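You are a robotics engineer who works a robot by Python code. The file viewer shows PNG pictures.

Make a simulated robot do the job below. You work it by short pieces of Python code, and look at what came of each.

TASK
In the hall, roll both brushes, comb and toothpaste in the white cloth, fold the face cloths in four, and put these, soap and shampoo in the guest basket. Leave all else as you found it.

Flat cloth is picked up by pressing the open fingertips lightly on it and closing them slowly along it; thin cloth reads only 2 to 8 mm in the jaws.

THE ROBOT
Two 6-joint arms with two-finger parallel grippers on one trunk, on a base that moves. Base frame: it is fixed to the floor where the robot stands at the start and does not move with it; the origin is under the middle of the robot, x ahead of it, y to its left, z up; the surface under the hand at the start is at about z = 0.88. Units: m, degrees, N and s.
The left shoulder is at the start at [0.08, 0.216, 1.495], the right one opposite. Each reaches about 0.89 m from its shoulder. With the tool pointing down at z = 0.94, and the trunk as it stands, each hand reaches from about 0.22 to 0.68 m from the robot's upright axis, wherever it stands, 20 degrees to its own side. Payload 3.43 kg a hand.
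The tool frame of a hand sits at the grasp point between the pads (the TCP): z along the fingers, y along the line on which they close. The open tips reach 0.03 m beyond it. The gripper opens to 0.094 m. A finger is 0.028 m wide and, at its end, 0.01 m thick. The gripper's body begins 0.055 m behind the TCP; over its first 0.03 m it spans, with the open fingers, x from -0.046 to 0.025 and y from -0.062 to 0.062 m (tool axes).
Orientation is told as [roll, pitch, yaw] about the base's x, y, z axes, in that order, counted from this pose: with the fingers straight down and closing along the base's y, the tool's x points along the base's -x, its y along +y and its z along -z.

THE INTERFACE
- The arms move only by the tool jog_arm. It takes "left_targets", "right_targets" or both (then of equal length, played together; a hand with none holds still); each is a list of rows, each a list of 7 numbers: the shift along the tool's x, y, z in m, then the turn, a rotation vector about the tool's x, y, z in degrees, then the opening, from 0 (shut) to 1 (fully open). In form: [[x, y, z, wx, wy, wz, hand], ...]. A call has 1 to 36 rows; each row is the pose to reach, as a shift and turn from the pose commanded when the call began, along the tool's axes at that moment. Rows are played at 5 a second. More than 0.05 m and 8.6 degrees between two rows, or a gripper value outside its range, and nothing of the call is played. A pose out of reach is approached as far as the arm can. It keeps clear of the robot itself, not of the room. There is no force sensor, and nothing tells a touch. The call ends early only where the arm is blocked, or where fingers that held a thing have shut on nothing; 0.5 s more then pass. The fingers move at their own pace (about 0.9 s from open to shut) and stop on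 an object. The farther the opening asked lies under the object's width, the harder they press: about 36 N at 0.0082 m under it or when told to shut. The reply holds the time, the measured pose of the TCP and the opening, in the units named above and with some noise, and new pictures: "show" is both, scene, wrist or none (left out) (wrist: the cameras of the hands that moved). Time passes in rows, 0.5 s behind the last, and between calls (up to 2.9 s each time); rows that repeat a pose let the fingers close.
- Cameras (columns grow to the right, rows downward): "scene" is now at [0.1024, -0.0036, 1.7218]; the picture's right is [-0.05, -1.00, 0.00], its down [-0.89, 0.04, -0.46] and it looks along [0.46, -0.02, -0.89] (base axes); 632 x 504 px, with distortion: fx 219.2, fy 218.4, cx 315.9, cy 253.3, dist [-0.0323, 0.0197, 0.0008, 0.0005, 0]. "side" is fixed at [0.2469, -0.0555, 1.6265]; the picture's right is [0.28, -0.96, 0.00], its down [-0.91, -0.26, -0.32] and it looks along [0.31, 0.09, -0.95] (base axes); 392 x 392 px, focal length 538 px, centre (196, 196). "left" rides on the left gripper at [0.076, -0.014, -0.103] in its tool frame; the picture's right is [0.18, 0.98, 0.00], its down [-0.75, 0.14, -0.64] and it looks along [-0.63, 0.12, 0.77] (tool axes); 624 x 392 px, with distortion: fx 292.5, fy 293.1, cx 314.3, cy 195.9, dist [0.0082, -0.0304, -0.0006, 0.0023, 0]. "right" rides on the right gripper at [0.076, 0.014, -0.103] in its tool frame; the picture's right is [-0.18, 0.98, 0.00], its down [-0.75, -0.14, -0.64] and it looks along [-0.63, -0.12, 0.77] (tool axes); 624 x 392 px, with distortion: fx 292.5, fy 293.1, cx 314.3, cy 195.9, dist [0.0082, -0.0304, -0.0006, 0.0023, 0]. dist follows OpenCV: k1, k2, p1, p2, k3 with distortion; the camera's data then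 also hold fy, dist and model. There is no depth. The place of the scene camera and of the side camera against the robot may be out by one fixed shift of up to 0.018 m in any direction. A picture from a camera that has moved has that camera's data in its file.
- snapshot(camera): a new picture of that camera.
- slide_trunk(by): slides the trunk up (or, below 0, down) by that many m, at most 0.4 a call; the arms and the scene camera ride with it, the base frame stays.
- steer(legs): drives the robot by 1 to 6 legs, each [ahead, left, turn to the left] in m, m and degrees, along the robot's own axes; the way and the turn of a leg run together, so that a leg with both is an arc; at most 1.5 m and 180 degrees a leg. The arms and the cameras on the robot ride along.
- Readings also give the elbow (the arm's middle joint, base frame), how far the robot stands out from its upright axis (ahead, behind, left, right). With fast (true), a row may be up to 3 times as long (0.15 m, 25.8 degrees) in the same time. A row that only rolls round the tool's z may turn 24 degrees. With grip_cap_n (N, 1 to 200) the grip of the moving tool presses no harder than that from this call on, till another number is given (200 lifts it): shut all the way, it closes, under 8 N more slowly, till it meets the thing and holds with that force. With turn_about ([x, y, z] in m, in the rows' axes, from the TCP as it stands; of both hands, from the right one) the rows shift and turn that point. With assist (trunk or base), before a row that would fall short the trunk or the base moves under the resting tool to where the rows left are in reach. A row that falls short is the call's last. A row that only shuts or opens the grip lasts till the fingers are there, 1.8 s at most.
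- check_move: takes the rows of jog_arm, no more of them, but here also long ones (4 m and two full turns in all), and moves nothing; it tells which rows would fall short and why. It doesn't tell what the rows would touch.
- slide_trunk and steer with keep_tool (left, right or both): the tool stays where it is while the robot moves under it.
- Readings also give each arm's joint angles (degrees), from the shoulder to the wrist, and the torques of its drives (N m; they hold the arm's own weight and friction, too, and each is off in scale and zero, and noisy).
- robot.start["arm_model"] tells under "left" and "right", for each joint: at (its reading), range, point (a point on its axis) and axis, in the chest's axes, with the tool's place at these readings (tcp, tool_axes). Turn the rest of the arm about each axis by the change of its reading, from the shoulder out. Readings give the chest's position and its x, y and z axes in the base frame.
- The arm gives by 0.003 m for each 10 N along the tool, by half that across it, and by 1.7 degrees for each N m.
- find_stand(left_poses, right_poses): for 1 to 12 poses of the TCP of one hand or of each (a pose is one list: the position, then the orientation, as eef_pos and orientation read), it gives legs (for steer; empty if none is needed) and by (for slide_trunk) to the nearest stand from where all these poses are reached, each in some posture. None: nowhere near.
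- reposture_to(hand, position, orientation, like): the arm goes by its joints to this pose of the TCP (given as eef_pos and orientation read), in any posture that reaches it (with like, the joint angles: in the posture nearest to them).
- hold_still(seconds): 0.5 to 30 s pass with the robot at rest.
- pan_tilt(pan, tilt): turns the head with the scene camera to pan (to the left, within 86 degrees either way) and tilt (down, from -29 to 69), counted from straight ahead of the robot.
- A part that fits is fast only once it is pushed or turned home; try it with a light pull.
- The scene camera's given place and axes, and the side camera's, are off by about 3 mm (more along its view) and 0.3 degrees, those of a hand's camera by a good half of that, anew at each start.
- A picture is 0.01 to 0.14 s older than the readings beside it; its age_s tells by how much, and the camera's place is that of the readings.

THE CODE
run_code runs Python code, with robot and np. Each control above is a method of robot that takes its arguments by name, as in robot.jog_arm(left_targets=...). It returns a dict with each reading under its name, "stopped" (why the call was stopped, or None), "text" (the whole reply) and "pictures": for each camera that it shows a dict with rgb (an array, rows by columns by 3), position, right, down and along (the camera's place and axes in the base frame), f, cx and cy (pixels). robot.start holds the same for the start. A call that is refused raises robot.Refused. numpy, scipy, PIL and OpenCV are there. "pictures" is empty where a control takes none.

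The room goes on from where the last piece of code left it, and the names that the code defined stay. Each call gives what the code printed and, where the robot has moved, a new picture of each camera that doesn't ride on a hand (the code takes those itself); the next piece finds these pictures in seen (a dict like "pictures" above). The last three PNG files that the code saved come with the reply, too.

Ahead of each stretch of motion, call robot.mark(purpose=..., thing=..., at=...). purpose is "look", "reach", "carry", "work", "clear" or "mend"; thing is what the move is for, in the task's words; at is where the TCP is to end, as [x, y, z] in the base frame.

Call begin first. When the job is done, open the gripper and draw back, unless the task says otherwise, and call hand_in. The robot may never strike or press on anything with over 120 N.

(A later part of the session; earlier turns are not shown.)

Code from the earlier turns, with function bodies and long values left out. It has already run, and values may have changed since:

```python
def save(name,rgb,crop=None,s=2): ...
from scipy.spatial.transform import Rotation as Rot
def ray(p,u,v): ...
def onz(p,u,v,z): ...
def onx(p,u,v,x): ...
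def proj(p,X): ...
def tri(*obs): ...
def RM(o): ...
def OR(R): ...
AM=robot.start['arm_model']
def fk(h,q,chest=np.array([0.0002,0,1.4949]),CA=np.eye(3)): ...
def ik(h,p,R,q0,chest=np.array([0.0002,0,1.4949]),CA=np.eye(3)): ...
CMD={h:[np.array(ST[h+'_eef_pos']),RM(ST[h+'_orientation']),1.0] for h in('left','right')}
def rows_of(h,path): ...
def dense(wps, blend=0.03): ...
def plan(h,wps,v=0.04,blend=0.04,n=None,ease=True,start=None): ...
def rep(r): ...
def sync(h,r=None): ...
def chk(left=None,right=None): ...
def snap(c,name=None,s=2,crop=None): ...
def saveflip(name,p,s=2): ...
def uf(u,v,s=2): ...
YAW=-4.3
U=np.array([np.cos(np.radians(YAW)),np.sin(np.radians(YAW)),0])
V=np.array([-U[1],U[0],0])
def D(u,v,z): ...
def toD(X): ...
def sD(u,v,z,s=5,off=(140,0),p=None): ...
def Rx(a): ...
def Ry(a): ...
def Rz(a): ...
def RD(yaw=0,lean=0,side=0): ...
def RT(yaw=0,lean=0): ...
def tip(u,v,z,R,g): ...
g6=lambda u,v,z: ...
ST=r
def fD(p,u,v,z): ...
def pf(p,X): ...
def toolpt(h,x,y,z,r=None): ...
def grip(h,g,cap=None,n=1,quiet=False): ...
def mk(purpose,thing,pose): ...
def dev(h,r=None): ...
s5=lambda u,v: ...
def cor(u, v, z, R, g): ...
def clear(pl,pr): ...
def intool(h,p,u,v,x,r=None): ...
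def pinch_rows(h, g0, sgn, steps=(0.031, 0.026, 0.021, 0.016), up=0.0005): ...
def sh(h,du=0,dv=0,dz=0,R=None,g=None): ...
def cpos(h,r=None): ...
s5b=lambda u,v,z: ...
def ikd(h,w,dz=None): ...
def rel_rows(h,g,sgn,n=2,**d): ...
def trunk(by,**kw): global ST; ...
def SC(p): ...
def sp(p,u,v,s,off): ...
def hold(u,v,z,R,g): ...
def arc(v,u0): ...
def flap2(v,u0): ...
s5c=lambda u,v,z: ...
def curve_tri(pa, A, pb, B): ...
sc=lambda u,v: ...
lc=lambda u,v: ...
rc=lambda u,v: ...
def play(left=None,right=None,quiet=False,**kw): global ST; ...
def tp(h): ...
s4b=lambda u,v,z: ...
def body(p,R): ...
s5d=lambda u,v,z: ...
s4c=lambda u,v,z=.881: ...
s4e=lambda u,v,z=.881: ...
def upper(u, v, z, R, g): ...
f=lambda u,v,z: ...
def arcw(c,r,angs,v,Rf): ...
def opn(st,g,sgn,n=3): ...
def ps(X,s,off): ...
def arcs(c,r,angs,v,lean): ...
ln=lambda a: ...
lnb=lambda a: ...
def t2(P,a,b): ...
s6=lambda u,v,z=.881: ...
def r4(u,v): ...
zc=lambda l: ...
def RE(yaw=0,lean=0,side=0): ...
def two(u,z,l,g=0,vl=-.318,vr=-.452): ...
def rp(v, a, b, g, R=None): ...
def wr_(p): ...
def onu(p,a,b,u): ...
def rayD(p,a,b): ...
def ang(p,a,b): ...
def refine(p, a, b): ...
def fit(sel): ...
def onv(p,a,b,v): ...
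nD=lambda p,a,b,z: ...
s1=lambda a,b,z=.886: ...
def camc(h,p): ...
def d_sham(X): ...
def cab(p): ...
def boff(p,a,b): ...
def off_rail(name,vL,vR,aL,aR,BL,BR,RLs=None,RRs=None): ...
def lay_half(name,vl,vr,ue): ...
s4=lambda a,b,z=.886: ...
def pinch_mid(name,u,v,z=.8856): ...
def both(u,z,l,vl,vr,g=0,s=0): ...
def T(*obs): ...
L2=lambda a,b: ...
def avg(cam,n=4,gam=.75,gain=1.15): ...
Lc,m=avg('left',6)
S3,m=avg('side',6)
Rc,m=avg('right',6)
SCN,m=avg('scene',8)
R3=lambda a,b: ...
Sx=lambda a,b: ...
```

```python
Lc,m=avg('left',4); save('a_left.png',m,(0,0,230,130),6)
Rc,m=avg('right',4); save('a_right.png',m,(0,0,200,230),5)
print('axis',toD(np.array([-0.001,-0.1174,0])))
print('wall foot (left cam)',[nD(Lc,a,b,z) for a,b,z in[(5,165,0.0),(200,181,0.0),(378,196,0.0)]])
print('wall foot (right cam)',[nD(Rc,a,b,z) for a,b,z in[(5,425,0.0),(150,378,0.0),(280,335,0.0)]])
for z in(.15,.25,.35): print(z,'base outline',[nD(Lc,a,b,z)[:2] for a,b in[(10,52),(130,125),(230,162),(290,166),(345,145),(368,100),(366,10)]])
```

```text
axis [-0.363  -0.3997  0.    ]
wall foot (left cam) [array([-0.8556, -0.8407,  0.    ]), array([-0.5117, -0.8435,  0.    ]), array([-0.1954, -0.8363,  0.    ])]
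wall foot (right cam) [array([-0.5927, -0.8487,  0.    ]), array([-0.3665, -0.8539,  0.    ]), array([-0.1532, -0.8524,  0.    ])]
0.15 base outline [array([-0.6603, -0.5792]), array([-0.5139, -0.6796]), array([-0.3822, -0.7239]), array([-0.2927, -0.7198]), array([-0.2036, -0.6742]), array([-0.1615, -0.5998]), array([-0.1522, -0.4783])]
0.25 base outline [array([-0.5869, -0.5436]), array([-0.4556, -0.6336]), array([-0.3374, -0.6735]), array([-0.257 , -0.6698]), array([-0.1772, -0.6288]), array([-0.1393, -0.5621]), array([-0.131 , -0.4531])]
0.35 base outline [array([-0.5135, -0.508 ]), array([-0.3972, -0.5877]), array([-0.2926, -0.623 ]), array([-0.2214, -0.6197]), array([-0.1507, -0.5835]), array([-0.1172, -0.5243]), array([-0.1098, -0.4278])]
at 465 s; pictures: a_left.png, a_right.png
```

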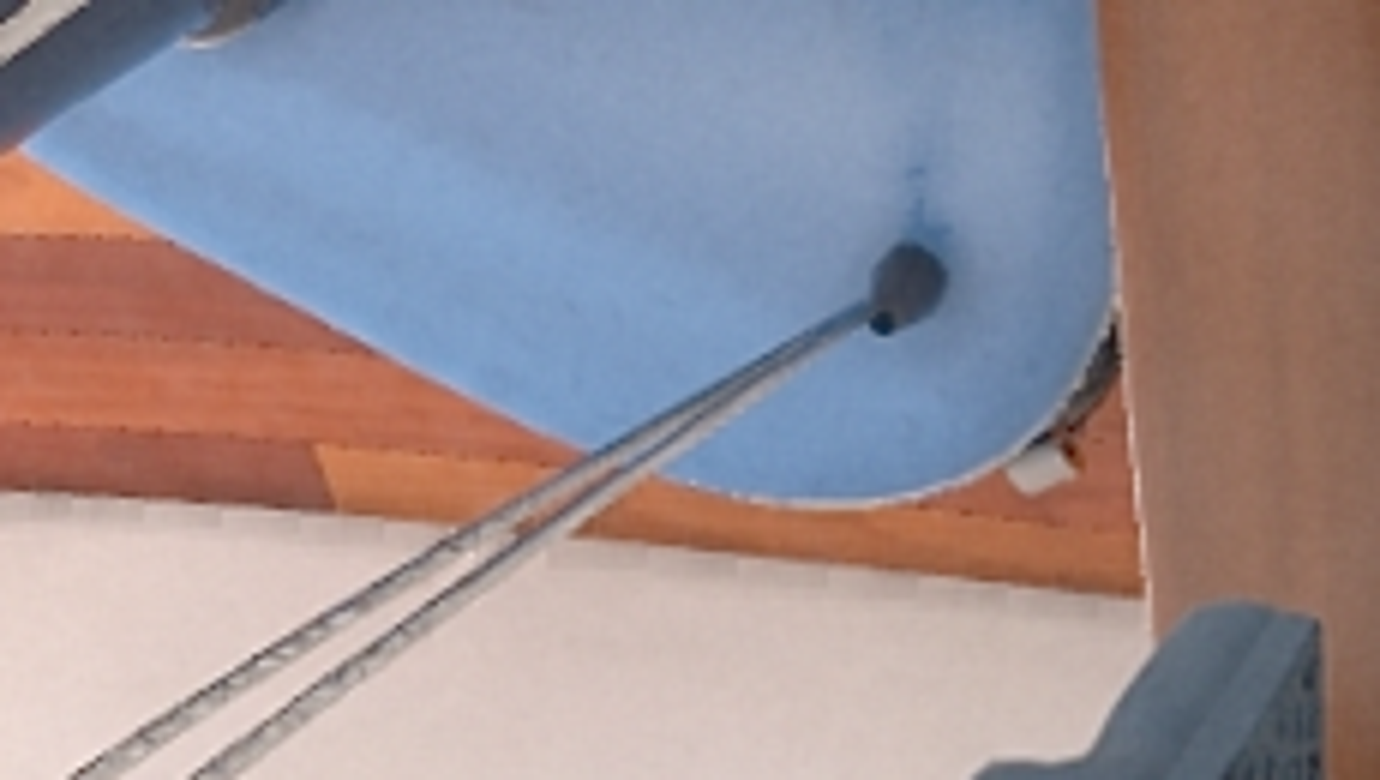

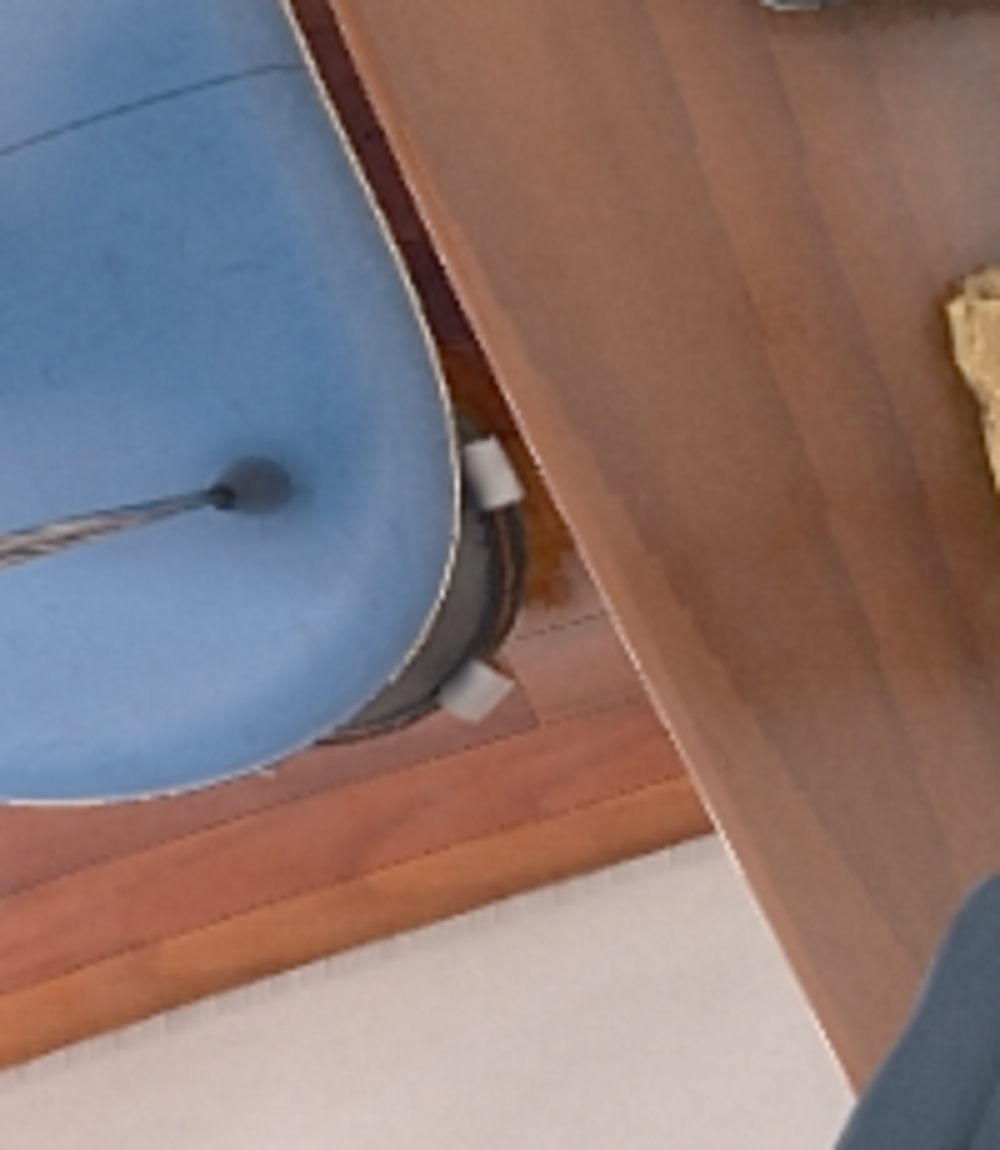

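```python
AX0=np.array([-0.001,-0.1174,0]);CH0=np.array(ST['chest position']);CA0=np.array(ST['chest axes']).T
def stand(du=0,dv=0,hd=0,dz=0):
    Rh=Rz(hd);return AX0+du*U+dv*V+Rh@(CH0-AX0)+[0,0,dz],Rh@CA0
def segd(a,b,c,d):
    t=np.linspace(0,1,14)[:,None];return np.linalg.norm((a+t*(b-a))[:,None]-(c+t*(d-c))[None],axis=2).min()
def rollpose(uc,vc,z,turn,tilt=0,yl=90,sl=0,sr=12,g=0,vl=-.318,vr=-.452,v0=-.3725):
    # roll centre (uc,vc), tip height z, turned clockwise by turn, tipped toward its tail side by tilt
    M=Rz(YAW)@Rz(-turn)@Ry(-tilt)@Rz(-YAW);c=D(uc,vc,z);out=[]
    for v,R,dzz in((vl,RE(yl,0,sl),0),(vr,RE(90,0,sr),0)):
        R2=M@R;p=c+M@((v-v0)*V+[0,0,dzz]);out.append((p-.03*R2[:,2],R2,g/.094))
    return out
def ev(st,P,q0=None):
    out=[];pts=[]
    for h,p in zip(('left','right'),P):
        yaw=np.degrees(np.arctan2(*(-p[1][:,0]@np.c_[V,U])))
        q,ok=ik(h,p[0],p[1],[0,15,0,85,0,-80,yaw*(1 if h=='left' else -1)],*st)
        rg=np.array(AM[h]['range']);idx=[0,1,3,4,5,6]
        out.append((ok,round(float(np.minimum(q-rg[:,0],rg[:,1]-q)[idx].min())),int(q[3]),int(q[5]),int(q[6])))
        pp=fk(h,q,*st)[2];pts.append((pp[3],pp[5],p[0]-.06*p[1][:,2]))
    a,b=pts
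    d=min(segd(a[i],a[i+1],b[j],b[j+1]) for i in(0,1) for j in(0,1))
    return out,round(float(d),3)
for sl,sr in((0,12),(5,15)):
  K=[rollpose(.078,-.3725,.884,0,0,90,sl,sr),rollpose(.09,-.39,.99,0,0,90,sl,sr),rollpose(.16,-.53,1.0,50,0,90,sl,sr),rollpose(.22,-.66,.99,90,15,90,sl,sr),rollpose(.22,-.66,.91,90,25,90,sl,sr),rollpose(.22,-.605,.892,90,0,90,sl,sr)]
  for s in[(0,-.07,0,-.1),(0,-.07,0,-.15),(0,-.07,-12,-.05),(0,-.07,-12,-.1),(.04,-.07,0,-.08),(.04,-.06,-12,0),(0,-.07,-20,0),(0,-.04,-20,-.08)]:
    print(sl,sr,s)
    for P in K: print('   ',ev(stand(*s),P))
```

```text
0 12 (0, -0.07, 0, -0.1)
    ([(np.True_, 5, 107, -110, 100), (np.True_, 13, 99, -102, -59)], 0.153)
    ([(np.False_, -13, 117, -128, 102), (np.False_, -5, 111, -120, -58)], 0.153)
    ([(np.False_, -1, 81, -116, 66), (np.False_, -5, 123, -119, -24)], 0.153)
    ([(np.True_, 22, 24, -79, 30), (np.False_, -1, 115, -115, 1)], 0.103)
    ([(np.False_, 10, 12, -59, 19), (np.True_, 12, 102, -103, 7)], 0.111)
    ([(np.False_, 10, 12, -65, 32), (np.True_, 17, 105, -98, 11)], 0.113)
0 12 (0, -0.07, 0, -0.15)
    ([(np.False_, -4, 114, -119, 100), (np.True_, 4, 106, -110, -58)], 0.153)
    ([(np.False_, -22, 121, -137, 102), (np.False_, -14, 115, -128, -56)], 0.153)
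    ([(np.False_, -8, 84, -123, 66), (np.False_, -14, 127, -129, -22)], 0.153)
    ([(np.True_, 25, 37, -89, 32), (np.False_, -9, 119, -124, -2)], 0.098)
    ([(np.True_, 29, 30, -74, 25), (np.True_, 4, 108, -110, 3)], 0.097)
    ([(np.False_, 10, 12, -74, 32), (np.True_, 8, 111, -107, 11)], 0.112)
0 12 (0, -0.07, -12, -0.05)
    ([(np.True_, 13, 107, -101, 97), (np.True_, 24, 81, -91, -63)], 0.153)
    ([(np.False_, -6, 120, -121, 100), (np.True_, 6, 96, -109, -62)], 0.153)
    ([(np.True_, 1, 88, -113, 66), (np.True_, 6, 109, -108, -25)], 0.153)
    ([(np.True_, 29, 48, -86, 32), (np.True_, 10, 100, -105, 5)], 0.099)
    ([(np.True_, 30, 32, -66, 21), (np.True_, 22, 84, -93, 12)], 0.107)
    ([(np.False_, 10, 12, -66, 32), (np.True_, 28, 87, -87, 12)], 0.125)
0 12 (0, -0.07, -12, -0.1)
    ([(np.True_, 4, 115, -110, 97), (np.True_, 15, 89, -99, -61)], 0.153)
    ([(np.False_, -16, 125, -130, 100), (np.False_, -2, 101, -117, -60)], 0.153)
    ([(np.False_, -6, 93, -121, 66), (np.False_, -2, 114, -117, -24)], 0.153)
    ([(np.True_, 20, 56, -94, 34), (np.True_, 2, 105, -113, 2)], 0.1)
    ([(np.True_, 37, 48, -78, 26), (np.True_, 14, 92, -100, 8)], 0.094)
    ([(np.True_, 30, 36, -84, 32), (np.True_, 19, 95, -96, 12)], 0.106)
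0 12 (0.04, -0.07, 0, -0.08)
    ([(np.True_, 8, 111, -107, 101), (np.True_, 16, 103, -99, -57)], 0.153)
    ([(np.False_, -11, 122, -126, 103), (np.False_, -3, 116, -118, -56)], 0.153)
    ([(np.False_, -2, 88, -117, 68), (np.False_, -2, 128, -117, -23)], 0.153)
    ([(np.True_, 27, 46, -87, 34), (np.True_, 1, 120, -114, 3)], 0.104)
    ([(np.True_, 32, 34, -69, 25), (np.True_, 13, 106, -101, 10)], 0.105)
    ([(np.False_, 10, 12, -69, 34), (np.True_, 19, 109, -95, 13)], 0.123)
0 12 (0.04, -0.06, -12, 0)
    ([(np.True_, 23, 104, -92, 100), (np.True_, 31, 80, -84, -63)], 0.153)
    ([(np.True_, 3, 119, -111, 103), (np.True_, 12, 98, -103, -62)], 0.153)
    ([(np.True_, 7, 90, -108, 69), (np.True_, 14, 110, -101, -26)], 0.153)
    ([(np.True_, 33, 51, -82, 34), (np.True_, 16, 102, -98, 7)], 0.109)
    ([(np.True_, 29, 30, -60, 22), (np.True_, 28, 84, -87, 16)], 0.121)
    ([(np.False_, 10, 12, -60, 35), (np.True_, 35, 87, -80, 12)], 0.135)
0 12 (0, -0.07, -20, 0)
    ([(np.True_, 22, 102, -92, 94), (np.True_, 36, 62, -79, -67)], 0.153)
    ([(np.True_, 3, 118, -111, 97), (np.True_, 16, 82, -98, -65)], 0.153)
    ([(np.True_, 7, 90, -108, 65), (np.True_, 16, 96, -98, -26)], 0.153)
    ([(np.True_, 31, 53, -83, 31), (np.True_, 20, 86, -95, 8)], 0.1)
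    ([(np.True_, 31, 32, -62, 19), (np.True_, 33, 66, -82, 17)], 0.113)
    ([(np.False_, 10, 12, -61, 32), (np.True_, 39, 70, -76, 12)], 0.131)
0 12 (0, -0.04, -20, -0.08)
    ([(np.True_, 8, 116, -107, 100), (np.True_, 19, 82, -95, -67)], 0.153)
    ([(np.False_, -12, 127, -127, 103), (np.True_, 2, 94, -113, -65)], 0.153)
    ([(np.False_, -5, 96, -120, 69), (np.True_, 2, 106, -112, -28)], 0.153)
    ([(np.True_, 21, 60, -94, 36), (np.True_, 8, 98, -107, 0)], 0.106)
    ([(np.True_, 38, 51, -77, 28), (np.True_, 21, 84, -94, 7)], 0.1)
    ([(np.True_, 30, 40, -84, 34), (np.True_, 24, 86, -90, 8)], 0.111)
5 15 (0, -0.07, 0, -0.1)
    ([(np.True_, 4, 106, -110, 101), (np.True_, 14, 100, -100, -60)], 0.149)
    ([(np.False_, -14, 116, -129, 101), (np.False_, -4, 112, -118, -58)], 0.149)
    ([(np.True_, 0, 83, -114, 66), (np.False_, -2, 124, -117, -24)], 0.149)
    ([(np.True_, 32, 40, -82, 33), (np.True_, 2, 117, -113, 1)], 0.097)
    ([(np.True_, 25, 27, -63, 24), (np.True_, 15, 104, -100, 7)], 0.102)
    ([(np.False_, 10, 12, -65, 34), (np.True_, 20, 106, -95, 11)], 0.113)
5 15 (0, -0.07, 0, -0.15)
    ([(np.False_, -5, 113, -119, 100), (np.True_, 6, 106, -109, -58)], 0.149)
    ([(np.False_, -23, 120, -137, 100), (np.False_, -12, 116, -127, -55)], 0.149)
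    ([(np.False_, -7, 87, -122, 65), (np.False_, -12, 129, -126, -22)], 0.149)
    ([(np.True_, 24, 48, -90, 34), (np.False_, -6, 121, -121, -1)], 0.097)
    ([(np.True_, 39, 43, -75, 29), (np.True_, 7, 110, -107, 3)], 0.091)
    ([(np.True_, 24, 25, -79, 33), (np.True_, 11, 113, -104, 11)], 0.104)
5 15 (0, -0.07, -12, -0.05)
    ([(np.True_, 12, 106, -102, 100), (np.True_, 25, 82, -89, -64)], 0.149)
    ([(np.False_, -7, 119, -121, 100), (np.True_, 7, 96, -107, -62)], 0.149)
    ([(np.True_, 3, 90, -112, 66), (np.True_, 9, 110, -106, -25)], 0.149)
    ([(np.True_, 30, 56, -85, 34), (np.True_, 12, 102, -102, 5)], 0.097)
    ([(np.True_, 42, 43, -66, 25), (np.True_, 25, 86, -90, 12)], 0.1)
    ([(np.True_, 27, 28, -72, 34), (np.True_, 30, 89, -84, 12)], 0.113)
5 15 (0, -0.07, -12, -0.1)
    ([(np.True_, 4, 114, -111, 99), (np.True_, 16, 90, -98, -62)], 0.149)
    ([(np.False_, -16, 124, -131, 99), (np.False_, -1, 102, -115, -60)], 0.149)
    ([(np.False_, -5, 95, -120, 65), (np.True_, 0, 115, -114, -24)], 0.149)
    ([(np.True_, 22, 63, -93, 35), (np.True_, 4, 108, -110, 2)], 0.098)
    ([(np.True_, 38, 56, -76, 29), (np.True_, 17, 94, -98, 8)], 0.092)
    ([(np.True_, 30, 46, -85, 33), (np.True_, 22, 97, -93, 12)], 0.1)
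5 15 (0.04, -0.07, 0, -0.08)
    ([(np.True_, 7, 110, -108, 103), (np.True_, 17, 103, -97, -58)], 0.149)
    ([(np.False_, -12, 121, -127, 103), (np.False_, -2, 117, -116, -57)], 0.149)
    ([(np.False_, -1, 90, -115, 68), (np.True_, 1, 129, -114, -23)], 0.149)
    ([(np.True_, 28, 54, -87, 36), (np.True_, 4, 122, -111, 3)], 0.102)
    ([(np.True_, 43, 45, -69, 28), (np.True_, 16, 108, -98, 11)], 0.1)
    ([(np.True_, 28, 29, -75, 36), (np.True_, 22, 110, -92, 13)], 0.112)
5 15 (0.04, -0.06, -12, 0)
    ([(np.True_, 22, 103, -93, 104), (np.True_, 32, 81, -83, -65)], 0.149)
    ([(np.True_, 2, 118, -113, 105), (np.True_, 13, 98, -101, -63)], 0.149)
    ([(np.True_, 8, 91, -106, 70), (np.True_, 16, 111, -98, -26)], 0.149)
    ([(np.True_, 34, 57, -80, 36), (np.True_, 19, 103, -95, 7)], 0.106)
    ([(np.True_, 40, 41, -60, 26), (np.True_, 31, 86, -84, 16)], 0.112)
    ([(np.True_, 22, 24, -65, 38), (np.True_, 38, 88, -77, 13)], 0.127)
5 15 (0, -0.07, -20, 0)
    ([(np.True_, 22, 102, -93, 98), (np.True_, 36, 63, -78, -68)], 0.149)
    ([(np.True_, 2, 117, -112, 99), (np.True_, 17, 82, -97, -66)], 0.149)
    ([(np.True_, 8, 92, -106, 66), (np.True_, 19, 98, -96, -27)], 0.149)
    ([(np.True_, 33, 59, -82, 33), (np.True_, 23, 89, -92, 8)], 0.097)
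    ([(np.True_, 42, 43, -61, 23), (np.True_, 35, 69, -80, 17)], 0.106)
    ([(np.True_, 28, 30, -67, 34), (np.True_, 41, 72, -73, 12)], 0.119)
5 15 (0, -0.04, -20, -0.08)
    ([(np.True_, 7, 115, -108, 102), (np.True_, 20, 82, -94, -68)], 0.149)
    ([(np.False_, -13, 126, -128, 103), (np.True_, 3, 95, -112, -66)], 0.149)
    ([(np.False_, -4, 97, -118, 68), (np.True_, 5, 108, -110, -29)], 0.149)
    ([(np.True_, 23, 66, -92, 37), (np.True_, 10, 100, -104, 0)], 0.104)
    ([(np.True_, 40, 58, -75, 31), (np.True_, 23, 86, -91, 7)], 0.098)
    ([(np.True_, 30, 49, -84, 36), (np.True_, 27, 88, -88, 8)], 0.107)
at 465 s; pictures: none, as the robot has not moved
```

```python
L6=lambda a,b:(Lc,(a+.5)/6-.5,(b+.5)/6-.5);R5=lambda a,b:(Rc,(a+.5)/5-.5,(b+.5)/5-.5)
print('cone tip',T(L6(880,322),R5(222,495)))
print('block',T(L6(1040,470),R5(478,692)),T(L6(1040,470),R5(492,470)))
SCN,m=avg('scene',4,1,1); save('a_scene.png',m,(0,250,632,504),2)
print(robot.start['text'][:1500] if 'text' in robot.start else robot.start.keys())
```

```text
cone tip (array([-0.216, -0.56 ,  0.31 ]), [0.0012, 0.0012])
block (array([-0.202, -0.695,  0.145]), [0.0029, 0.0029]) (array([-0.113, -0.571,  0.412]), [0.0215, 0.0215])
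time_s: 0.0
left_eef_pos: [0.4061, 0.2174, 1.0225]
left_orientation: [-0.1, 0.2, -0.1]
left_width: 0.094
left_joint angles: [0.3, -2.4, 0.0, 116.6, 0.1, -114.4, -0.4]
left_joint torques: [-0.78, 7.35, 0.6, 9.13, -0.06, 0.03, 0.03]
left_elbow: [0.102, 0.216, 1.131]
right_eef_pos: [0.4113, -0.2072, 0.9938]
right_orientation: [0.0, 0.0, 0.0]
right_width: 0.094
right_joint angles: [-1.5, -2.9, 0.0, 111.8, 0.0, -108.9, 1.4]
right_joint torques: [0.08, 10.51, -0.25, 4.85, -0.09, -0.14, -0.15]
right_elbow: [0.099, -0.215, 1.131]
trunk travel left (down, up): [-0.827, 0.013]
robot x, y, heading: [0.0018, -0.0052, 0.1]
stands out: [0.46, 0.33, 0.3, 0.3]
chest position: [0.0002, 0.0, 1.4949]
chest axes: [[1.0, 0.0, -0.0002], [0.0, 1.0, 0.0], [0.0002, 0.0, 1.0]]
head pan, tilt: [-2.9, 62.4]
at 465 s; pictures: a_scene.png
```

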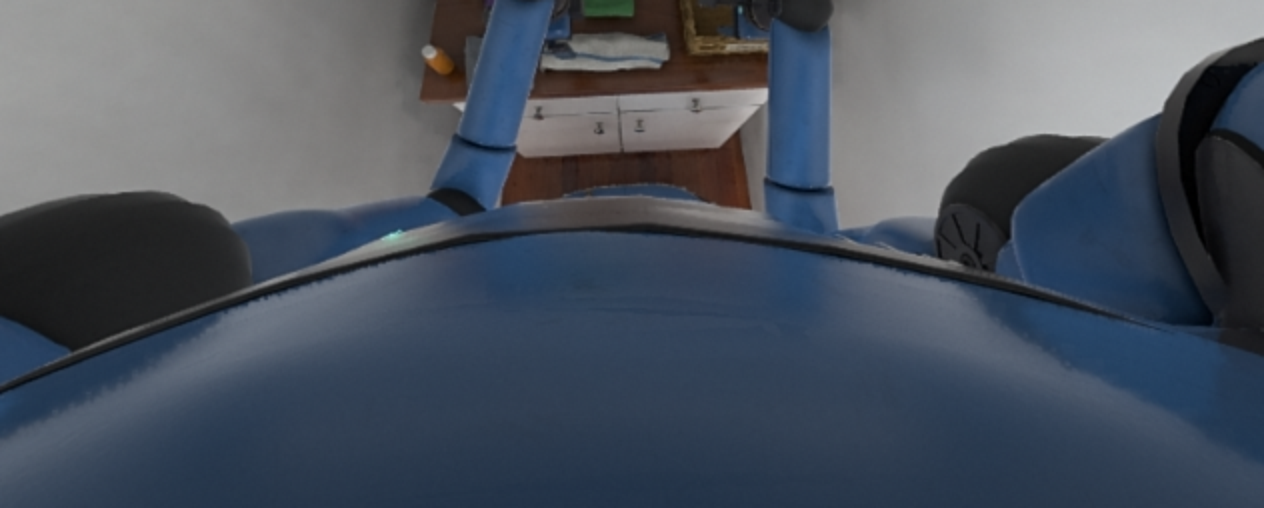

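```python
print('near',[nD(Lc,a,b,.893) for a,b in[(497,10),(490,120),(478,200),(474,290),(484,370),(474,415)]])
print('far',[nD(Lc,a,b,z) for a,b,z in[(748,15,.888),(712,70,.888),(686,150,.888),(660,230,.888),(640,315,.888),(603,385,.886),(597,445,.884)]])
def cabarm(st,h,p):
    yaw=np.degrees(np.arctan2(*(-p[1][:,0]@np.c_[V,U])))
    q,ok=ik(h,p[0],p[1],[0,15,0,85,0,-80,yaw*(1 if h=='left' else -1)],*st);pp=fk(h,q,*st)[2]
    X=np.array([toD(pp[3]+t*(pp[5]-pp[3])) for t in np.linspace(0,1,30)])
    return round(float(np.hypot(np.maximum(0,.17-X[:,0]),np.maximum(0,1.295-X[:,2])).min()),3)
S2=stand(.015,-.055,-20,0)
print('now at S2',ev(S2,[CMD['left'],CMD['right']]))
RP=lambda uc,vc,z,turn,tilt=0,g=0:rollpose(uc,vc,z,turn,tilt,90,6,16,g)
K=[RP(.078,-.3725,.884,0),RP(.085,-.3725,.93,0),RP(.13,-.40,.975,20),RP(.17,-.47,.998,55,5),RP(.20,-.57,1.0,85,15),RP(.218,-.66,.995,90,25),RP(.218,-.68,.96,90,30),RP(.218,-.665,.915,90,28),RP(.218,-.625,.901,90,12),RP(.218,-.605,.894,90,0)]
for P in K: print(ev(S2,P),cabarm(S2,'left',P[0]),clear([P[0]],[P[1]]),toD(P[0][0]+.03*P[0][1][:,2]).round(3))
```

```text
near [array([ 0.0472, -0.2845,  0.893 ]), array([ 0.046 , -0.3206,  0.893 ]), array([ 0.042 , -0.3533,  0.893 ]), array([ 0.0406, -0.3983,  0.893 ]), array([ 0.046 , -0.4485,  0.893 ]), array([ 0.041 , -0.4836,  0.893 ])]
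far [array([ 0.1344, -0.2731,  0.888 ]), array([ 0.1267, -0.2926,  0.888 ]), array([ 0.1246, -0.3234,  0.888 ]), array([ 0.1221, -0.3605,  0.888 ]), array([ 0.1228, -0.4089,  0.888 ]), array([ 0.1121, -0.4618,  0.886 ]), array([ 0.1172, -0.5173,  0.884 ])]
now at S2 ([(np.True_, 11, 127, -104, -84), (np.True_, 30, 114, -84, 96)], 0.305)
([(np.True_, 22, 103, -93, 102), (np.True_, 35, 69, -80, -70)], 0.149) 0.2 [0.032] [ 0.078 -0.318  0.884]
([(np.True_, 13, 111, -101, 101), (np.True_, 27, 77, -88, -68)], 0.149) 0.156 [0.032] [ 0.085 -0.318  0.93 ]
([(np.True_, 7, 108, -108, 83), (np.True_, 22, 87, -92, -48)], 0.149) 0.091 [0.032] [ 0.149 -0.349  0.975]
([(np.True_, 12, 100, -102, 56), (np.True_, 23, 99, -92, -14)], 0.142) 0.064 [0.032] [ 0.215 -0.439  0.998]
([(np.True_, 23, 84, -91, 35), (np.True_, 19, 95, -95, 11)], 0.099) 0.069 [0.032] [ 0.254 -0.565  1.   ]
([(np.True_, 37, 68, -78, 32), (np.True_, 22, 90, -93, 8)], 0.096) 0.088 [0.032] [ 0.272 -0.66   0.995]
([(np.True_, 47, 58, -67, 29), (np.True_, 28, 83, -87, 10)], 0.101) 0.118 [0.032] [ 0.272 -0.68   0.96 ]
([(np.True_, 48, 49, -61, 25), (np.True_, 34, 74, -80, 15)], 0.107) 0.139 [0.032] [ 0.272 -0.665  0.915]
([(np.True_, 45, 47, -68, 32), (np.True_, 38, 77, -77, 14)], 0.109) 0.13 [0.032] [ 0.273 -0.625  0.901]
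([(np.True_, 36, 37, -70, 37), (np.True_, 41, 78, -74, 11)], 0.118) 0.118 [0.032] [ 0.272 -0.605  0.894]
at 465 s; pictures: none, as the robot has not moved
```

```python
print(clear([two(.08,.9,0)[0]],[two(.08,.9,0)[1]]))
Rc_floor=snap('right')
robot.mark(purpose='reach',thing='white cloth roll',at=[float(x) for x in D(.083,-.316,.914)])
r=robot.steer(legs=[[0.02,-0.054,-20]],keep_tool='both');ST=r
print(r['text'])
print(dev('left'),dev('right'))
x,y,hd=r['robot x, y, heading'];print(toD(np.array([x,y,0])),hd-YAW)
```

```text
[0.037]
time_s: 468.4
left_eef_pos: [0.4485, -0.0684, 1.0294]
left_orientation: [7.9, -3.7, -95.3]
left_width: 0.094
left_joint angles: [15.0, -14.0, 0.0, 126.6, 3.2, -104.4, -84.6]
left_joint torques: [-1.09, 4.33, 0.58, 9.07, -0.05, 0.24, 0.05]
left_elbow: [0.118, -0.002, 1.145]
right_eef_pos: [0.4295, -0.3568, 1.0571]
right_orientation: [28.5, 8.7, -90.0]
right_width: 0.0698
right_joint angles: [-27.7, -0.4, 0.0, 113.9, 6.1, -84.4, 96.5]
right_joint torques: [0.43, 11.59, -0.36, 5.46, 0.06, 0.29, -0.13]
right_elbow: [0.026, -0.402, 1.143]
trunk travel left (down, up): [-0.837, 0.003]
robot x, y, heading: [0.0084, -0.1722, -24.2]
stands out: [0.51, 0.38, 0.38, 0.35]
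chest position: [0.0079, -0.1741, 1.505]
chest axes: [[0.9106, -0.4132, -0.0001], [0.4132, 0.9106, -0.0002], [0.0001, 0.0002, 1.0]]
head pan, tilt: [-2.9, 62.4]
(array([ 0.6763, -1.2739, -0.2357]), array([ 0.3,  0.1, -0.5])) (array([-1.9412, -0.9846,  1.014 ]), array([-0.1, -0.1, -0.5]))
[-0.3496 -0.4537  0.    ] -19.9
at 468 s; pictures: scene, side
```

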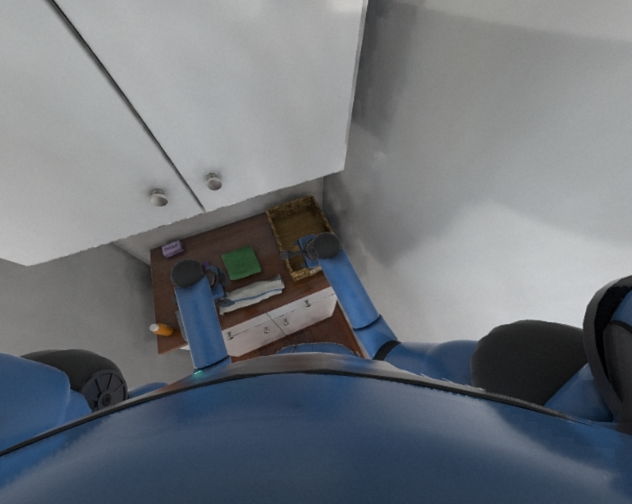

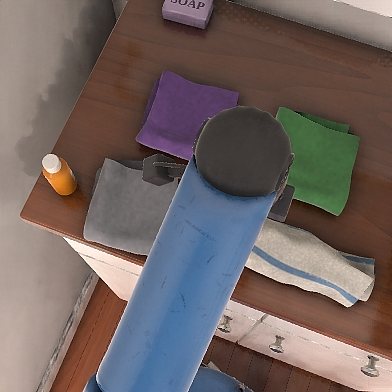

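```python
sync('left');sync('right')
import cv2
def shift(p0,p1,z,box):
    # compare two pictures on the plane z; returns the shift (du,dv) in mm
    us=np.arange(box[0],box[1],.0005);vs=np.arange(box[2],box[3],.0005);G=np.array([[D(u,v,z) for v in vs] for u in us])
    out=[]
    for p in(p0,p1):
        X=(G.reshape(-1,3)-p['position'])@np.c_[p['right'],p['down'],p['along']]
        K=np.array([[292.5,0,314.3],[0,293.1,195.9],[0,0,1]]);uv=cv2.projectPoints(X,np.zeros(3),np.zeros(3),K,np.array([0.0082,-0.0304,-0.0006,0.0023,0]))[0].reshape(len(us),len(vs),2).astype(np.float32)
        g=cv2.remap(p['rgb'].astype(np.float32).mean(2),uv[...,0],uv[...,1],cv2.INTER_LINEAR);out.append(g-cv2.GaussianBlur(g,(0,0),12))
    m=16;c=cv2.matchTemplate(out[1],out[0][m:-m,m:-m],cv2.TM_CCOEFF_NORMED);i=np.unravel_index(c.argmax(),c.shape)
    return (i[0]-m)*.5,(i[1]-m)*.5,round(float(c.max()),2)
L1=snap('left');R1=snap('right')
print(shift(Lc,L1,.9,(.05,.21,-.34,-.29)),shift(Rc_floor,R1,.96,(.055,.15,-.59,-.535)))
SS=(np.array(ST['chest position']),np.array(ST['chest axes']).T)
VL,VR=-.316,-.454
def RP(uc,vc,z,turn=0,tilt=0,g=0):
    M=Rz(YAW)@Rz(-turn)@Ry(-tilt)@Rz(-YAW);c=D(uc,vc,z);out=[]
    for du,v,R,dzz in((.002,VL,RE(90,0,6),0),(-.002,VR,RE(90,0,16),.0008)):
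        R2=M@R;p=c+M@(du*U+(v+.3725)*V+[0,0,dzz]);out.append((p-.03*R2[:,2],R2,g/.094))
    return out
P0=RP(.083,-.3725,.95,g=.094)
wl=[tip(.11,-.30,.995,RE(-45,8,0),.094),tip(.12,-.29,.985,RE(0,6,0),.094),tip(.10,-.30,.968,RE(50,3,3),.094),P0[0]]
wr=[tip(.09,-.58,1.03,RE(-45,20,12),.08),tip(.08,-.545,1.02,RE(0,12,14),.09),tip(.075,-.49,.985,RE(50,5,16),.094),P0[1]]
pl=plan('left',wl,v=.047,blend=.06);pr=plan('right',wr,v=.047,blend=.06);n=max(len(pl),len(pr))
pl=plan('left',wl,n=n,blend=.06);pr=plan('right',wr,n=n,blend=.06)
print(len(pl),len(pr),clear(pl,pr),min(cab(p) for p in pl));chk(pl,pr)
print([camc('right',p).round(3).tolist() for p in pr[-8:]])
```

```text
(np.float64(0.0), np.float64(0.5), 0.96) (np.float64(0.0), np.float64(0.0), 0.95)
24 24 [0.201 0.207 0.208 0.208 0.207 0.196 0.188 0.182 0.181 0.183 0.181 0.171 0.157 0.145 0.137 0.132 0.121 0.106 0.093 0.085 0.067 0.051 0.04  0.036] 0.107
24 rows; left hand would fall short: row 24 (row 24: joint 6 at its end (1 is at the shoulder); short by 0.002 m and 91.0 degrees; another posture of the arm reaches the last pose; with assist the robot looks for a place from which the rows are in reach)
[[-0.011, -0.582, 1.107], [-0.002, -0.583, 1.101], [0.009, -0.584, 1.094], [0.021, -0.585, 1.086], [0.035, -0.583, 1.079], [0.049, -0.581, 1.072], [0.062, -0.577, 1.066], [0.067, -0.575, 1.064]]
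at 468 s; pictures: scene, side
```

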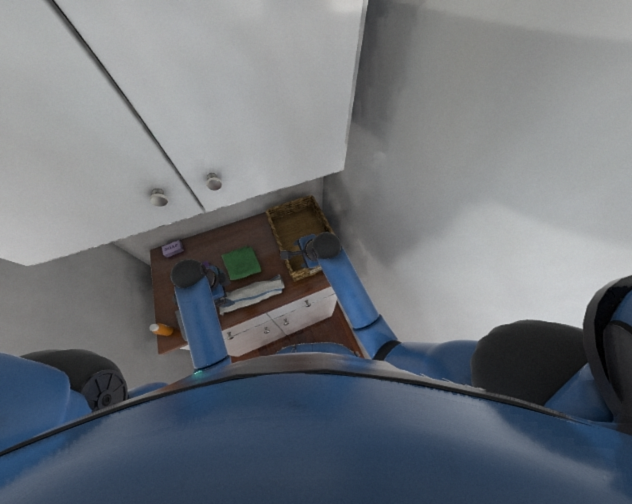

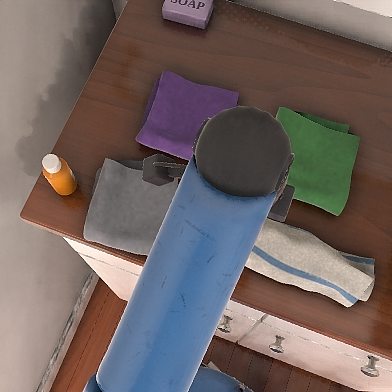

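```python
def mkRP(VL,VR,sl,sr):
    def RP(uc,vc,z,turn=0,tilt=0,g=0):
        M=Rz(YAW)@Rz(-turn)@Ry(-tilt)@Rz(-YAW);c=D(uc,vc,z);out=[]
        for du,v,R,dzz in((.002,VL,RE(90,0,sl),.014*np.sin(np.radians(abs(sl)))-.0012),(-.002,VR,RE(90,0,sr),.014*np.sin(np.radians(sr))-.003)):
            R2=M@R;p=c+M@(du*U+(v+.3725)*V+[0,0,dzz]);out.append((p-.03*R2[:,2],R2,g/.094))
        return out
    return RP
def seq(K,n=None,blend=.03,v=.04):
    if n is None: n=max(len(plan(h,[k[i] for k in K],v=v,blend=blend)) for i,h in enumerate(('left','right')))
    return [plan(h,[k[i] for k in K],n=n,blend=blend) for i,h in enumerate(('left','right'))]
def chk2(K):
    r=robot.check_move(left_targets=rows_of('left',[k[0] for k in K]),right_targets=rows_of('right',[k[1] for k in K]));return r['text'][:420]
pre=[(wl[i],wr[i]) for i in range(3)]
for a in[(-.316,-.454,6,16),(-.316,-.456,4,16),(-.314,-.458,4,16),(-.314,-.458,2,18),(-.31,-.46,0,18)]:
    RP=mkRP(*a);P=RP(.083,-.3725,.95,g=.094)
    print(a,clear([P[0]],[P[1]]),chk2(pre+[P,RP(.083,-.3725,.884,g=.094)]))
```

```text
(-0.316, -0.454, 6, 16) [0.036] left hand would fall short: row 4, 5 (row 4: joint 6 at its end (1 is at the shoulder); short by 0.008 m and 92.0 degrees; another posture of the arm reaches the last pose; with assist the robot looks for a place from which the rows are in reach)
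(-0.316, -0.456, 4, 16) [0.043] left hand would fall short: row 4, 5 (row 4: joint 6 at its end (1 is at the shoulder); short by 0.007 m and 92.0 degrees; another posture of the arm reaches the last pose; with assist the robot looks for a place from which the rows are in reach)
(-0.314, -0.458, 4, 16) [0.047] left hand would fall short: row 4, 5 (row 4: joint 6 at its end (1 is at the shoulder); short by 0.007 m and 93.0 degrees; another posture of the arm reaches the last pose; with assist the robot looks for a place from which the rows are in reach)
(-0.314, -0.458, 2, 18) [0.055] left hand would fall short: row 4, 5 (row 4: joint 6 at its end (1 is at the shoulder); short by 0.007 m and 93.0 degrees; another posture of the arm reaches the last pose; with assist the robot looks for a place from which the rows are in reach)
(-0.31, -0.46, 0, 18) [0.066] left hand would fall short: row 4, 5 (row 4: joint 6 at its end (1 is at the shoulder); short by 0.007 m and 95.0 degrees; another posture of the arm reaches the last pose; with assist the robot looks for a place from which the rows are in reach)
at 468 s; pictures: scene, side
```

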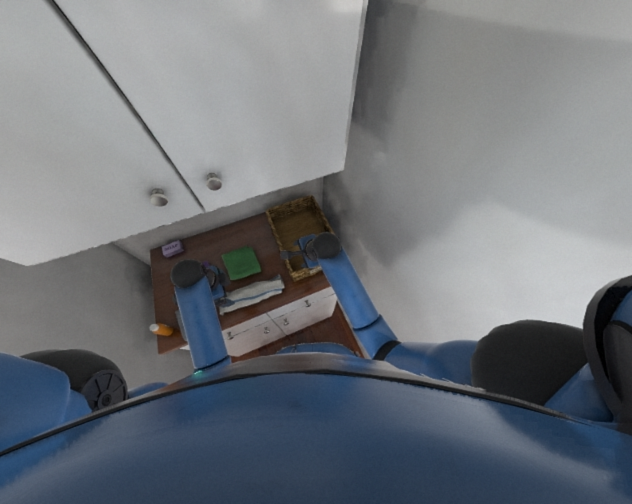

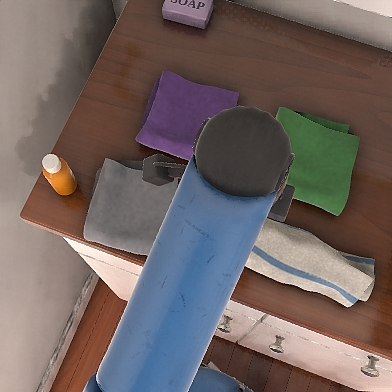

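```python
def rows_of(h,path):
    p0,Ra,_=CMD[h];out=[];prev=np.zeros(3)
    for p,R,g in path:
        w=Rot.from_matrix(Ra.T@R).as_rotvec(degrees=True);a=np.linalg.norm(w)
        if a>1e-6:
            w2=w*(a-360)/a
            if np.linalg.norm(w2-prev)<np.linalg.norm(w-prev): w=w2
        prev=w;out.append([*map(float,Ra.T@(p-p0)),*map(float,w),float(np.clip(g,0,1))])
    return out
RP=mkRP(-.316,-.455,6,16)
P=RP(.083,-.3725,.95,g=.094)
K=[RP(.083,-.3725,.884),RP(.088,-.3725,.93),RP(.13,-.40,.975,20),RP(.17,-.47,.998,55,5),RP(.20,-.57,1.0,85,15),RP(.218,-.66,.995,90,25),RP(.218,-.68,.96,90,30),RP(.218,-.665,.915,90,28),RP(.218,-.625,.901,90,12),RP(.218,-.605,.894,90,0)]
print(clear([P[0]],[P[1]]),chk2(pre+[P]+K))
for k in K: print(ev(SS,k))
```

```text
[0.037] every row is in reach
([(np.True_, 21, 102, -93, 101), (np.True_, 35, 67, -80, -70)], 0.154)
([(np.True_, 13, 110, -101, 100), (np.True_, 27, 76, -88, -68)], 0.154)
([(np.True_, 7, 107, -107, 82), (np.True_, 22, 87, -92, -49)], 0.154)
([(np.True_, 12, 99, -102, 56), (np.True_, 23, 98, -92, -14)], 0.143)
([(np.True_, 24, 83, -91, 35), (np.True_, 20, 94, -95, 11)], 0.097)
([(np.True_, 37, 66, -78, 32), (np.True_, 22, 90, -93, 8)], 0.095)
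([(np.True_, 48, 57, -67, 28), (np.True_, 28, 82, -87, 10)], 0.101)
([(np.True_, 45, 47, -60, 24), (np.True_, 34, 74, -80, 16)], 0.108)
([(np.True_, 42, 44, -67, 32), (np.True_, 38, 77, -77, 14)], 0.111)
([(np.True_, 32, 33, -69, 37), (np.True_, 41, 78, -74, 11)], 0.121)
at 468 s; pictures: scene, side
```

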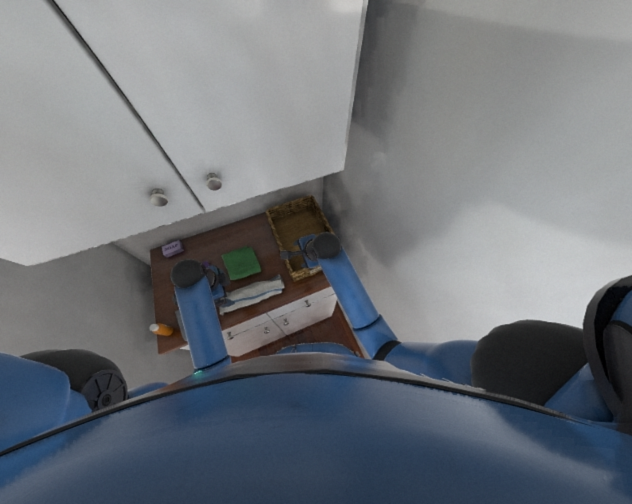

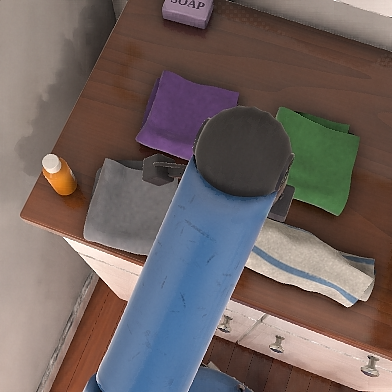

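```python
P0=RP(.083,-.3725,.94,g=.094)
wl[-1]=P0[0];wr[-1]=P0[1]
pl=plan('left',wl,n=24,blend=.06);pr=plan('right',wr,n=24,blend=.06)
print(len(pl),len(pr),clear(pl,pr).min());chk(pl,pr)
mk('reach','white cloth roll',RP(.083,-.3725,.884)[0])
play(left=pl[:13],right=pr[:13],quiet=True) if False else None
play(left=pl,right=pr)
Lc=snap('left','a_left.png');Rc=snap('right','a_right.png')
```

```text
24 24 0.037
24 rows; every row is in reach
left [0.4517, -0.0704, 0.9702] [-0.1, -5.9, 85.7] w 0.094 q [8.4, -10.1, 0.0, 112.6, -6.0, -103.5, 100.3] tq [-0.21, 4.77, 0.66, 9.55, -0.11, 0.04, 0.01]
right [0.4376, -0.2139, 0.9692] [0.2, -15.9, 85.7] w 0.0928 q [-41.2, 17.2, 0.0, 78.8, 14.9, -90.4, -68.1] tq [-0.22, 19.72, -0.19, 4.87, 0.14, -0.01, -0.17]
t 473.7 stopped None chest [0.008, -0.1743, 1.505]
at 474 s; pictures: scene, side, a_left.png, a_right.png
```

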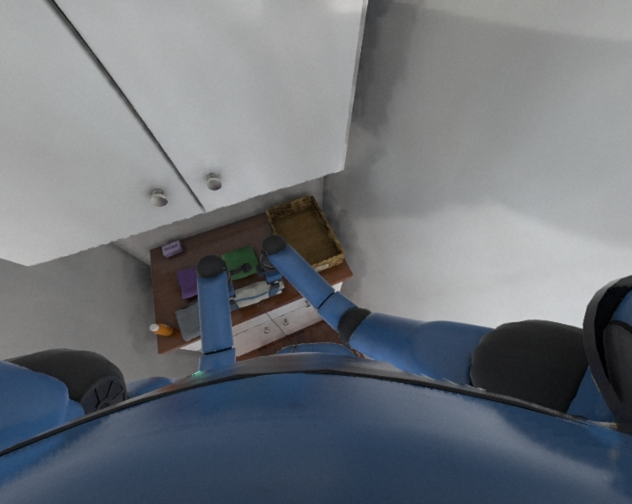

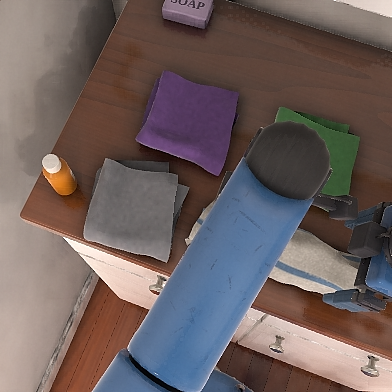

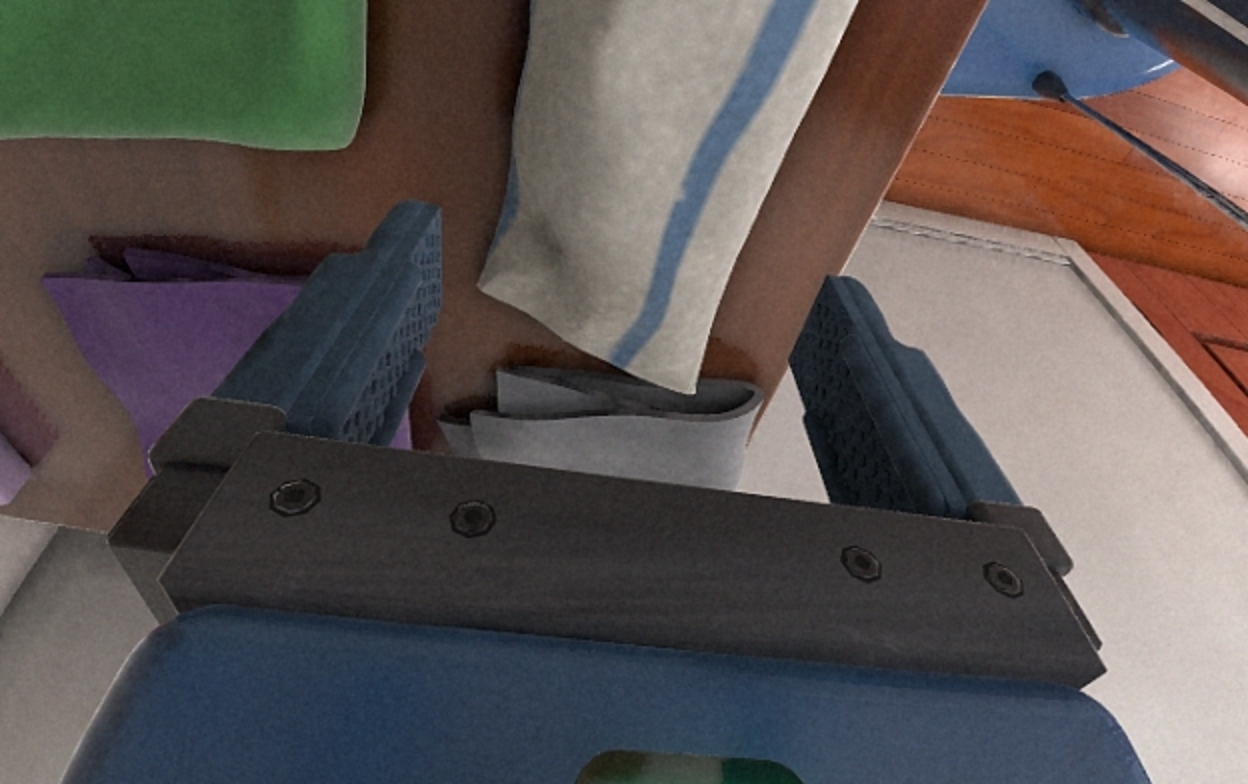

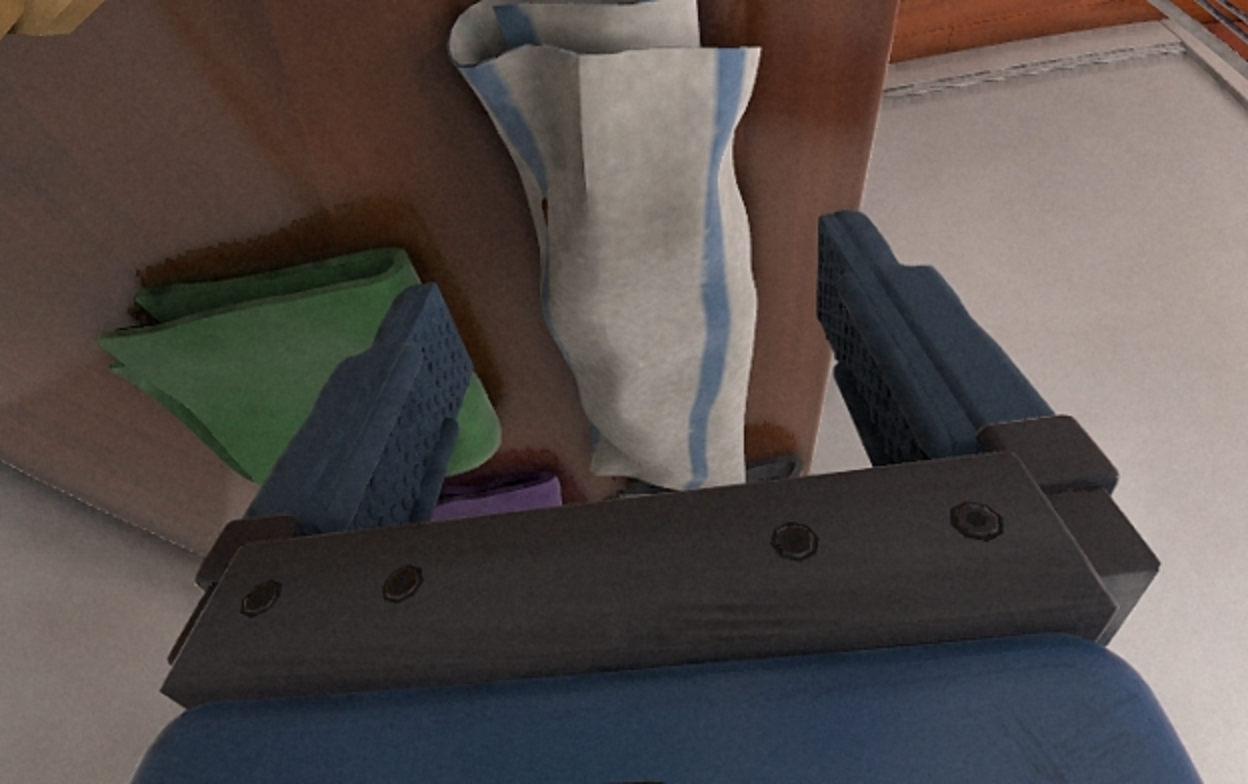

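```python
print('L far',[nD(Lc,a,b,.888) for a,b in[(530,5),(520,80),(511,160),(498,230),(480,288)]])
print('L near',[nD(Lc,a,b,.895) for a,b in[(856,5),(810,110),(770,190),(735,265),(712,330),(695,392)]])
print('R far',[nD(Rc,a,b,.889) for a,b in[(449,45),(485,105),(520,170),(538,240),(543,310),(575,375),(592,430)]])
print('R near',[nD(Rc,a,b,.895) for a,b in[(760,48),(735,145),(748,220),(757,300),(745,420)]])
print('R end',nD(Rc,600,3,.883),nD(Rc,695,5,.883),nD(Rc,580,55,.905),' comb corner',nD(Rc,546,208,.893))
```

```text
L far [array([ 0.1215, -0.3626,  0.888 ]), array([ 0.1231, -0.344 ,  0.888 ]), array([ 0.1246, -0.3205,  0.888 ]), array([ 0.1279, -0.2954,  0.888 ]), array([ 0.1339, -0.2701,  0.888 ])]
L near [array([ 0.0418, -0.3793,  0.895 ]), array([ 0.0431, -0.3536,  0.895 ]), array([ 0.0456, -0.3294,  0.895 ]), array([ 0.0478, -0.3019,  0.895 ]), array([ 0.0474, -0.2733,  0.895 ]), array([ 0.045 , -0.2402,  0.895 ])]
R far [array([ 0.1169, -0.5002,  0.889 ]), array([ 0.1138, -0.4834,  0.889 ]), array([ 0.1111, -0.462 ,  0.889 ]), array([ 0.1139, -0.4347,  0.889 ]), array([ 0.1225, -0.4007,  0.889 ]), array([ 0.1212, -0.356 ,  0.889 ]), array([ 0.1247, -0.3067,  0.889 ])]
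R near [array([ 0.0399, -0.4862,  0.895 ]), array([ 0.0468, -0.4604,  0.895 ]), array([ 0.0434, -0.4323,  0.895 ]), array([ 0.0404, -0.3932,  0.895 ]), array([ 0.0461, -0.3056,  0.895 ])]
R end [ 0.0778 -0.4994  0.883 ] [ 0.0542 -0.4941  0.883 ] [ 0.0833 -0.4984  0.905 ]  comb corner [ 0.1064 -0.4498  0.893 ]
at 474 s; pictures: none, as the robot has not moved
```

```python
pl,pr=seq([RP(.083,-.3725,.884,g=.094)],n=5)
for g in(.086,.078,.07,.063,.056,.05,.04,.03,.03,.03):
    a,b=RP(.083,-.3725,.884,g=g);pl.append(a);pr.append(b)
play(left=pl,right=pr,grip_cap_n=10)
print(dev('left'),dev('right'))
Lc=snap('left','a_left.png');Rc=snap('right','a_right.png')
```

```text
left [0.4513, -0.0708, 0.9141] [0.0, -5.9, 85.6] w 0.0495 q [8.3, -10.1, 0.0, 102.5, -5.8, -93.6, 101.4] tq [-0.46, 5.43, 0.57, 9.38, -0.23, 0.26, 0.04]
right [0.4377, -0.2141, 0.9138] [0.2, -16.0, 85.5] w 0.048 q [-41.2, 18.2, 0.0, 67.3, 15.2, -80.2, -70.6] tq [-0.08, 18.46, -0.27, 4.63, 0.1, -0.15, -0.19]
t 479.8 stopped None chest [0.0077, -0.1743, 1.505]
(array([-0.5166, -0.2287,  0.0009]), array([-0.1,  0. , -0.1])) (array([ 0.6661, -0.0117,  0.1032]), array([ 0. ,  0.2, -0.1]))
at 480 s; pictures: scene, side, a_left.png, a_right.png
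```

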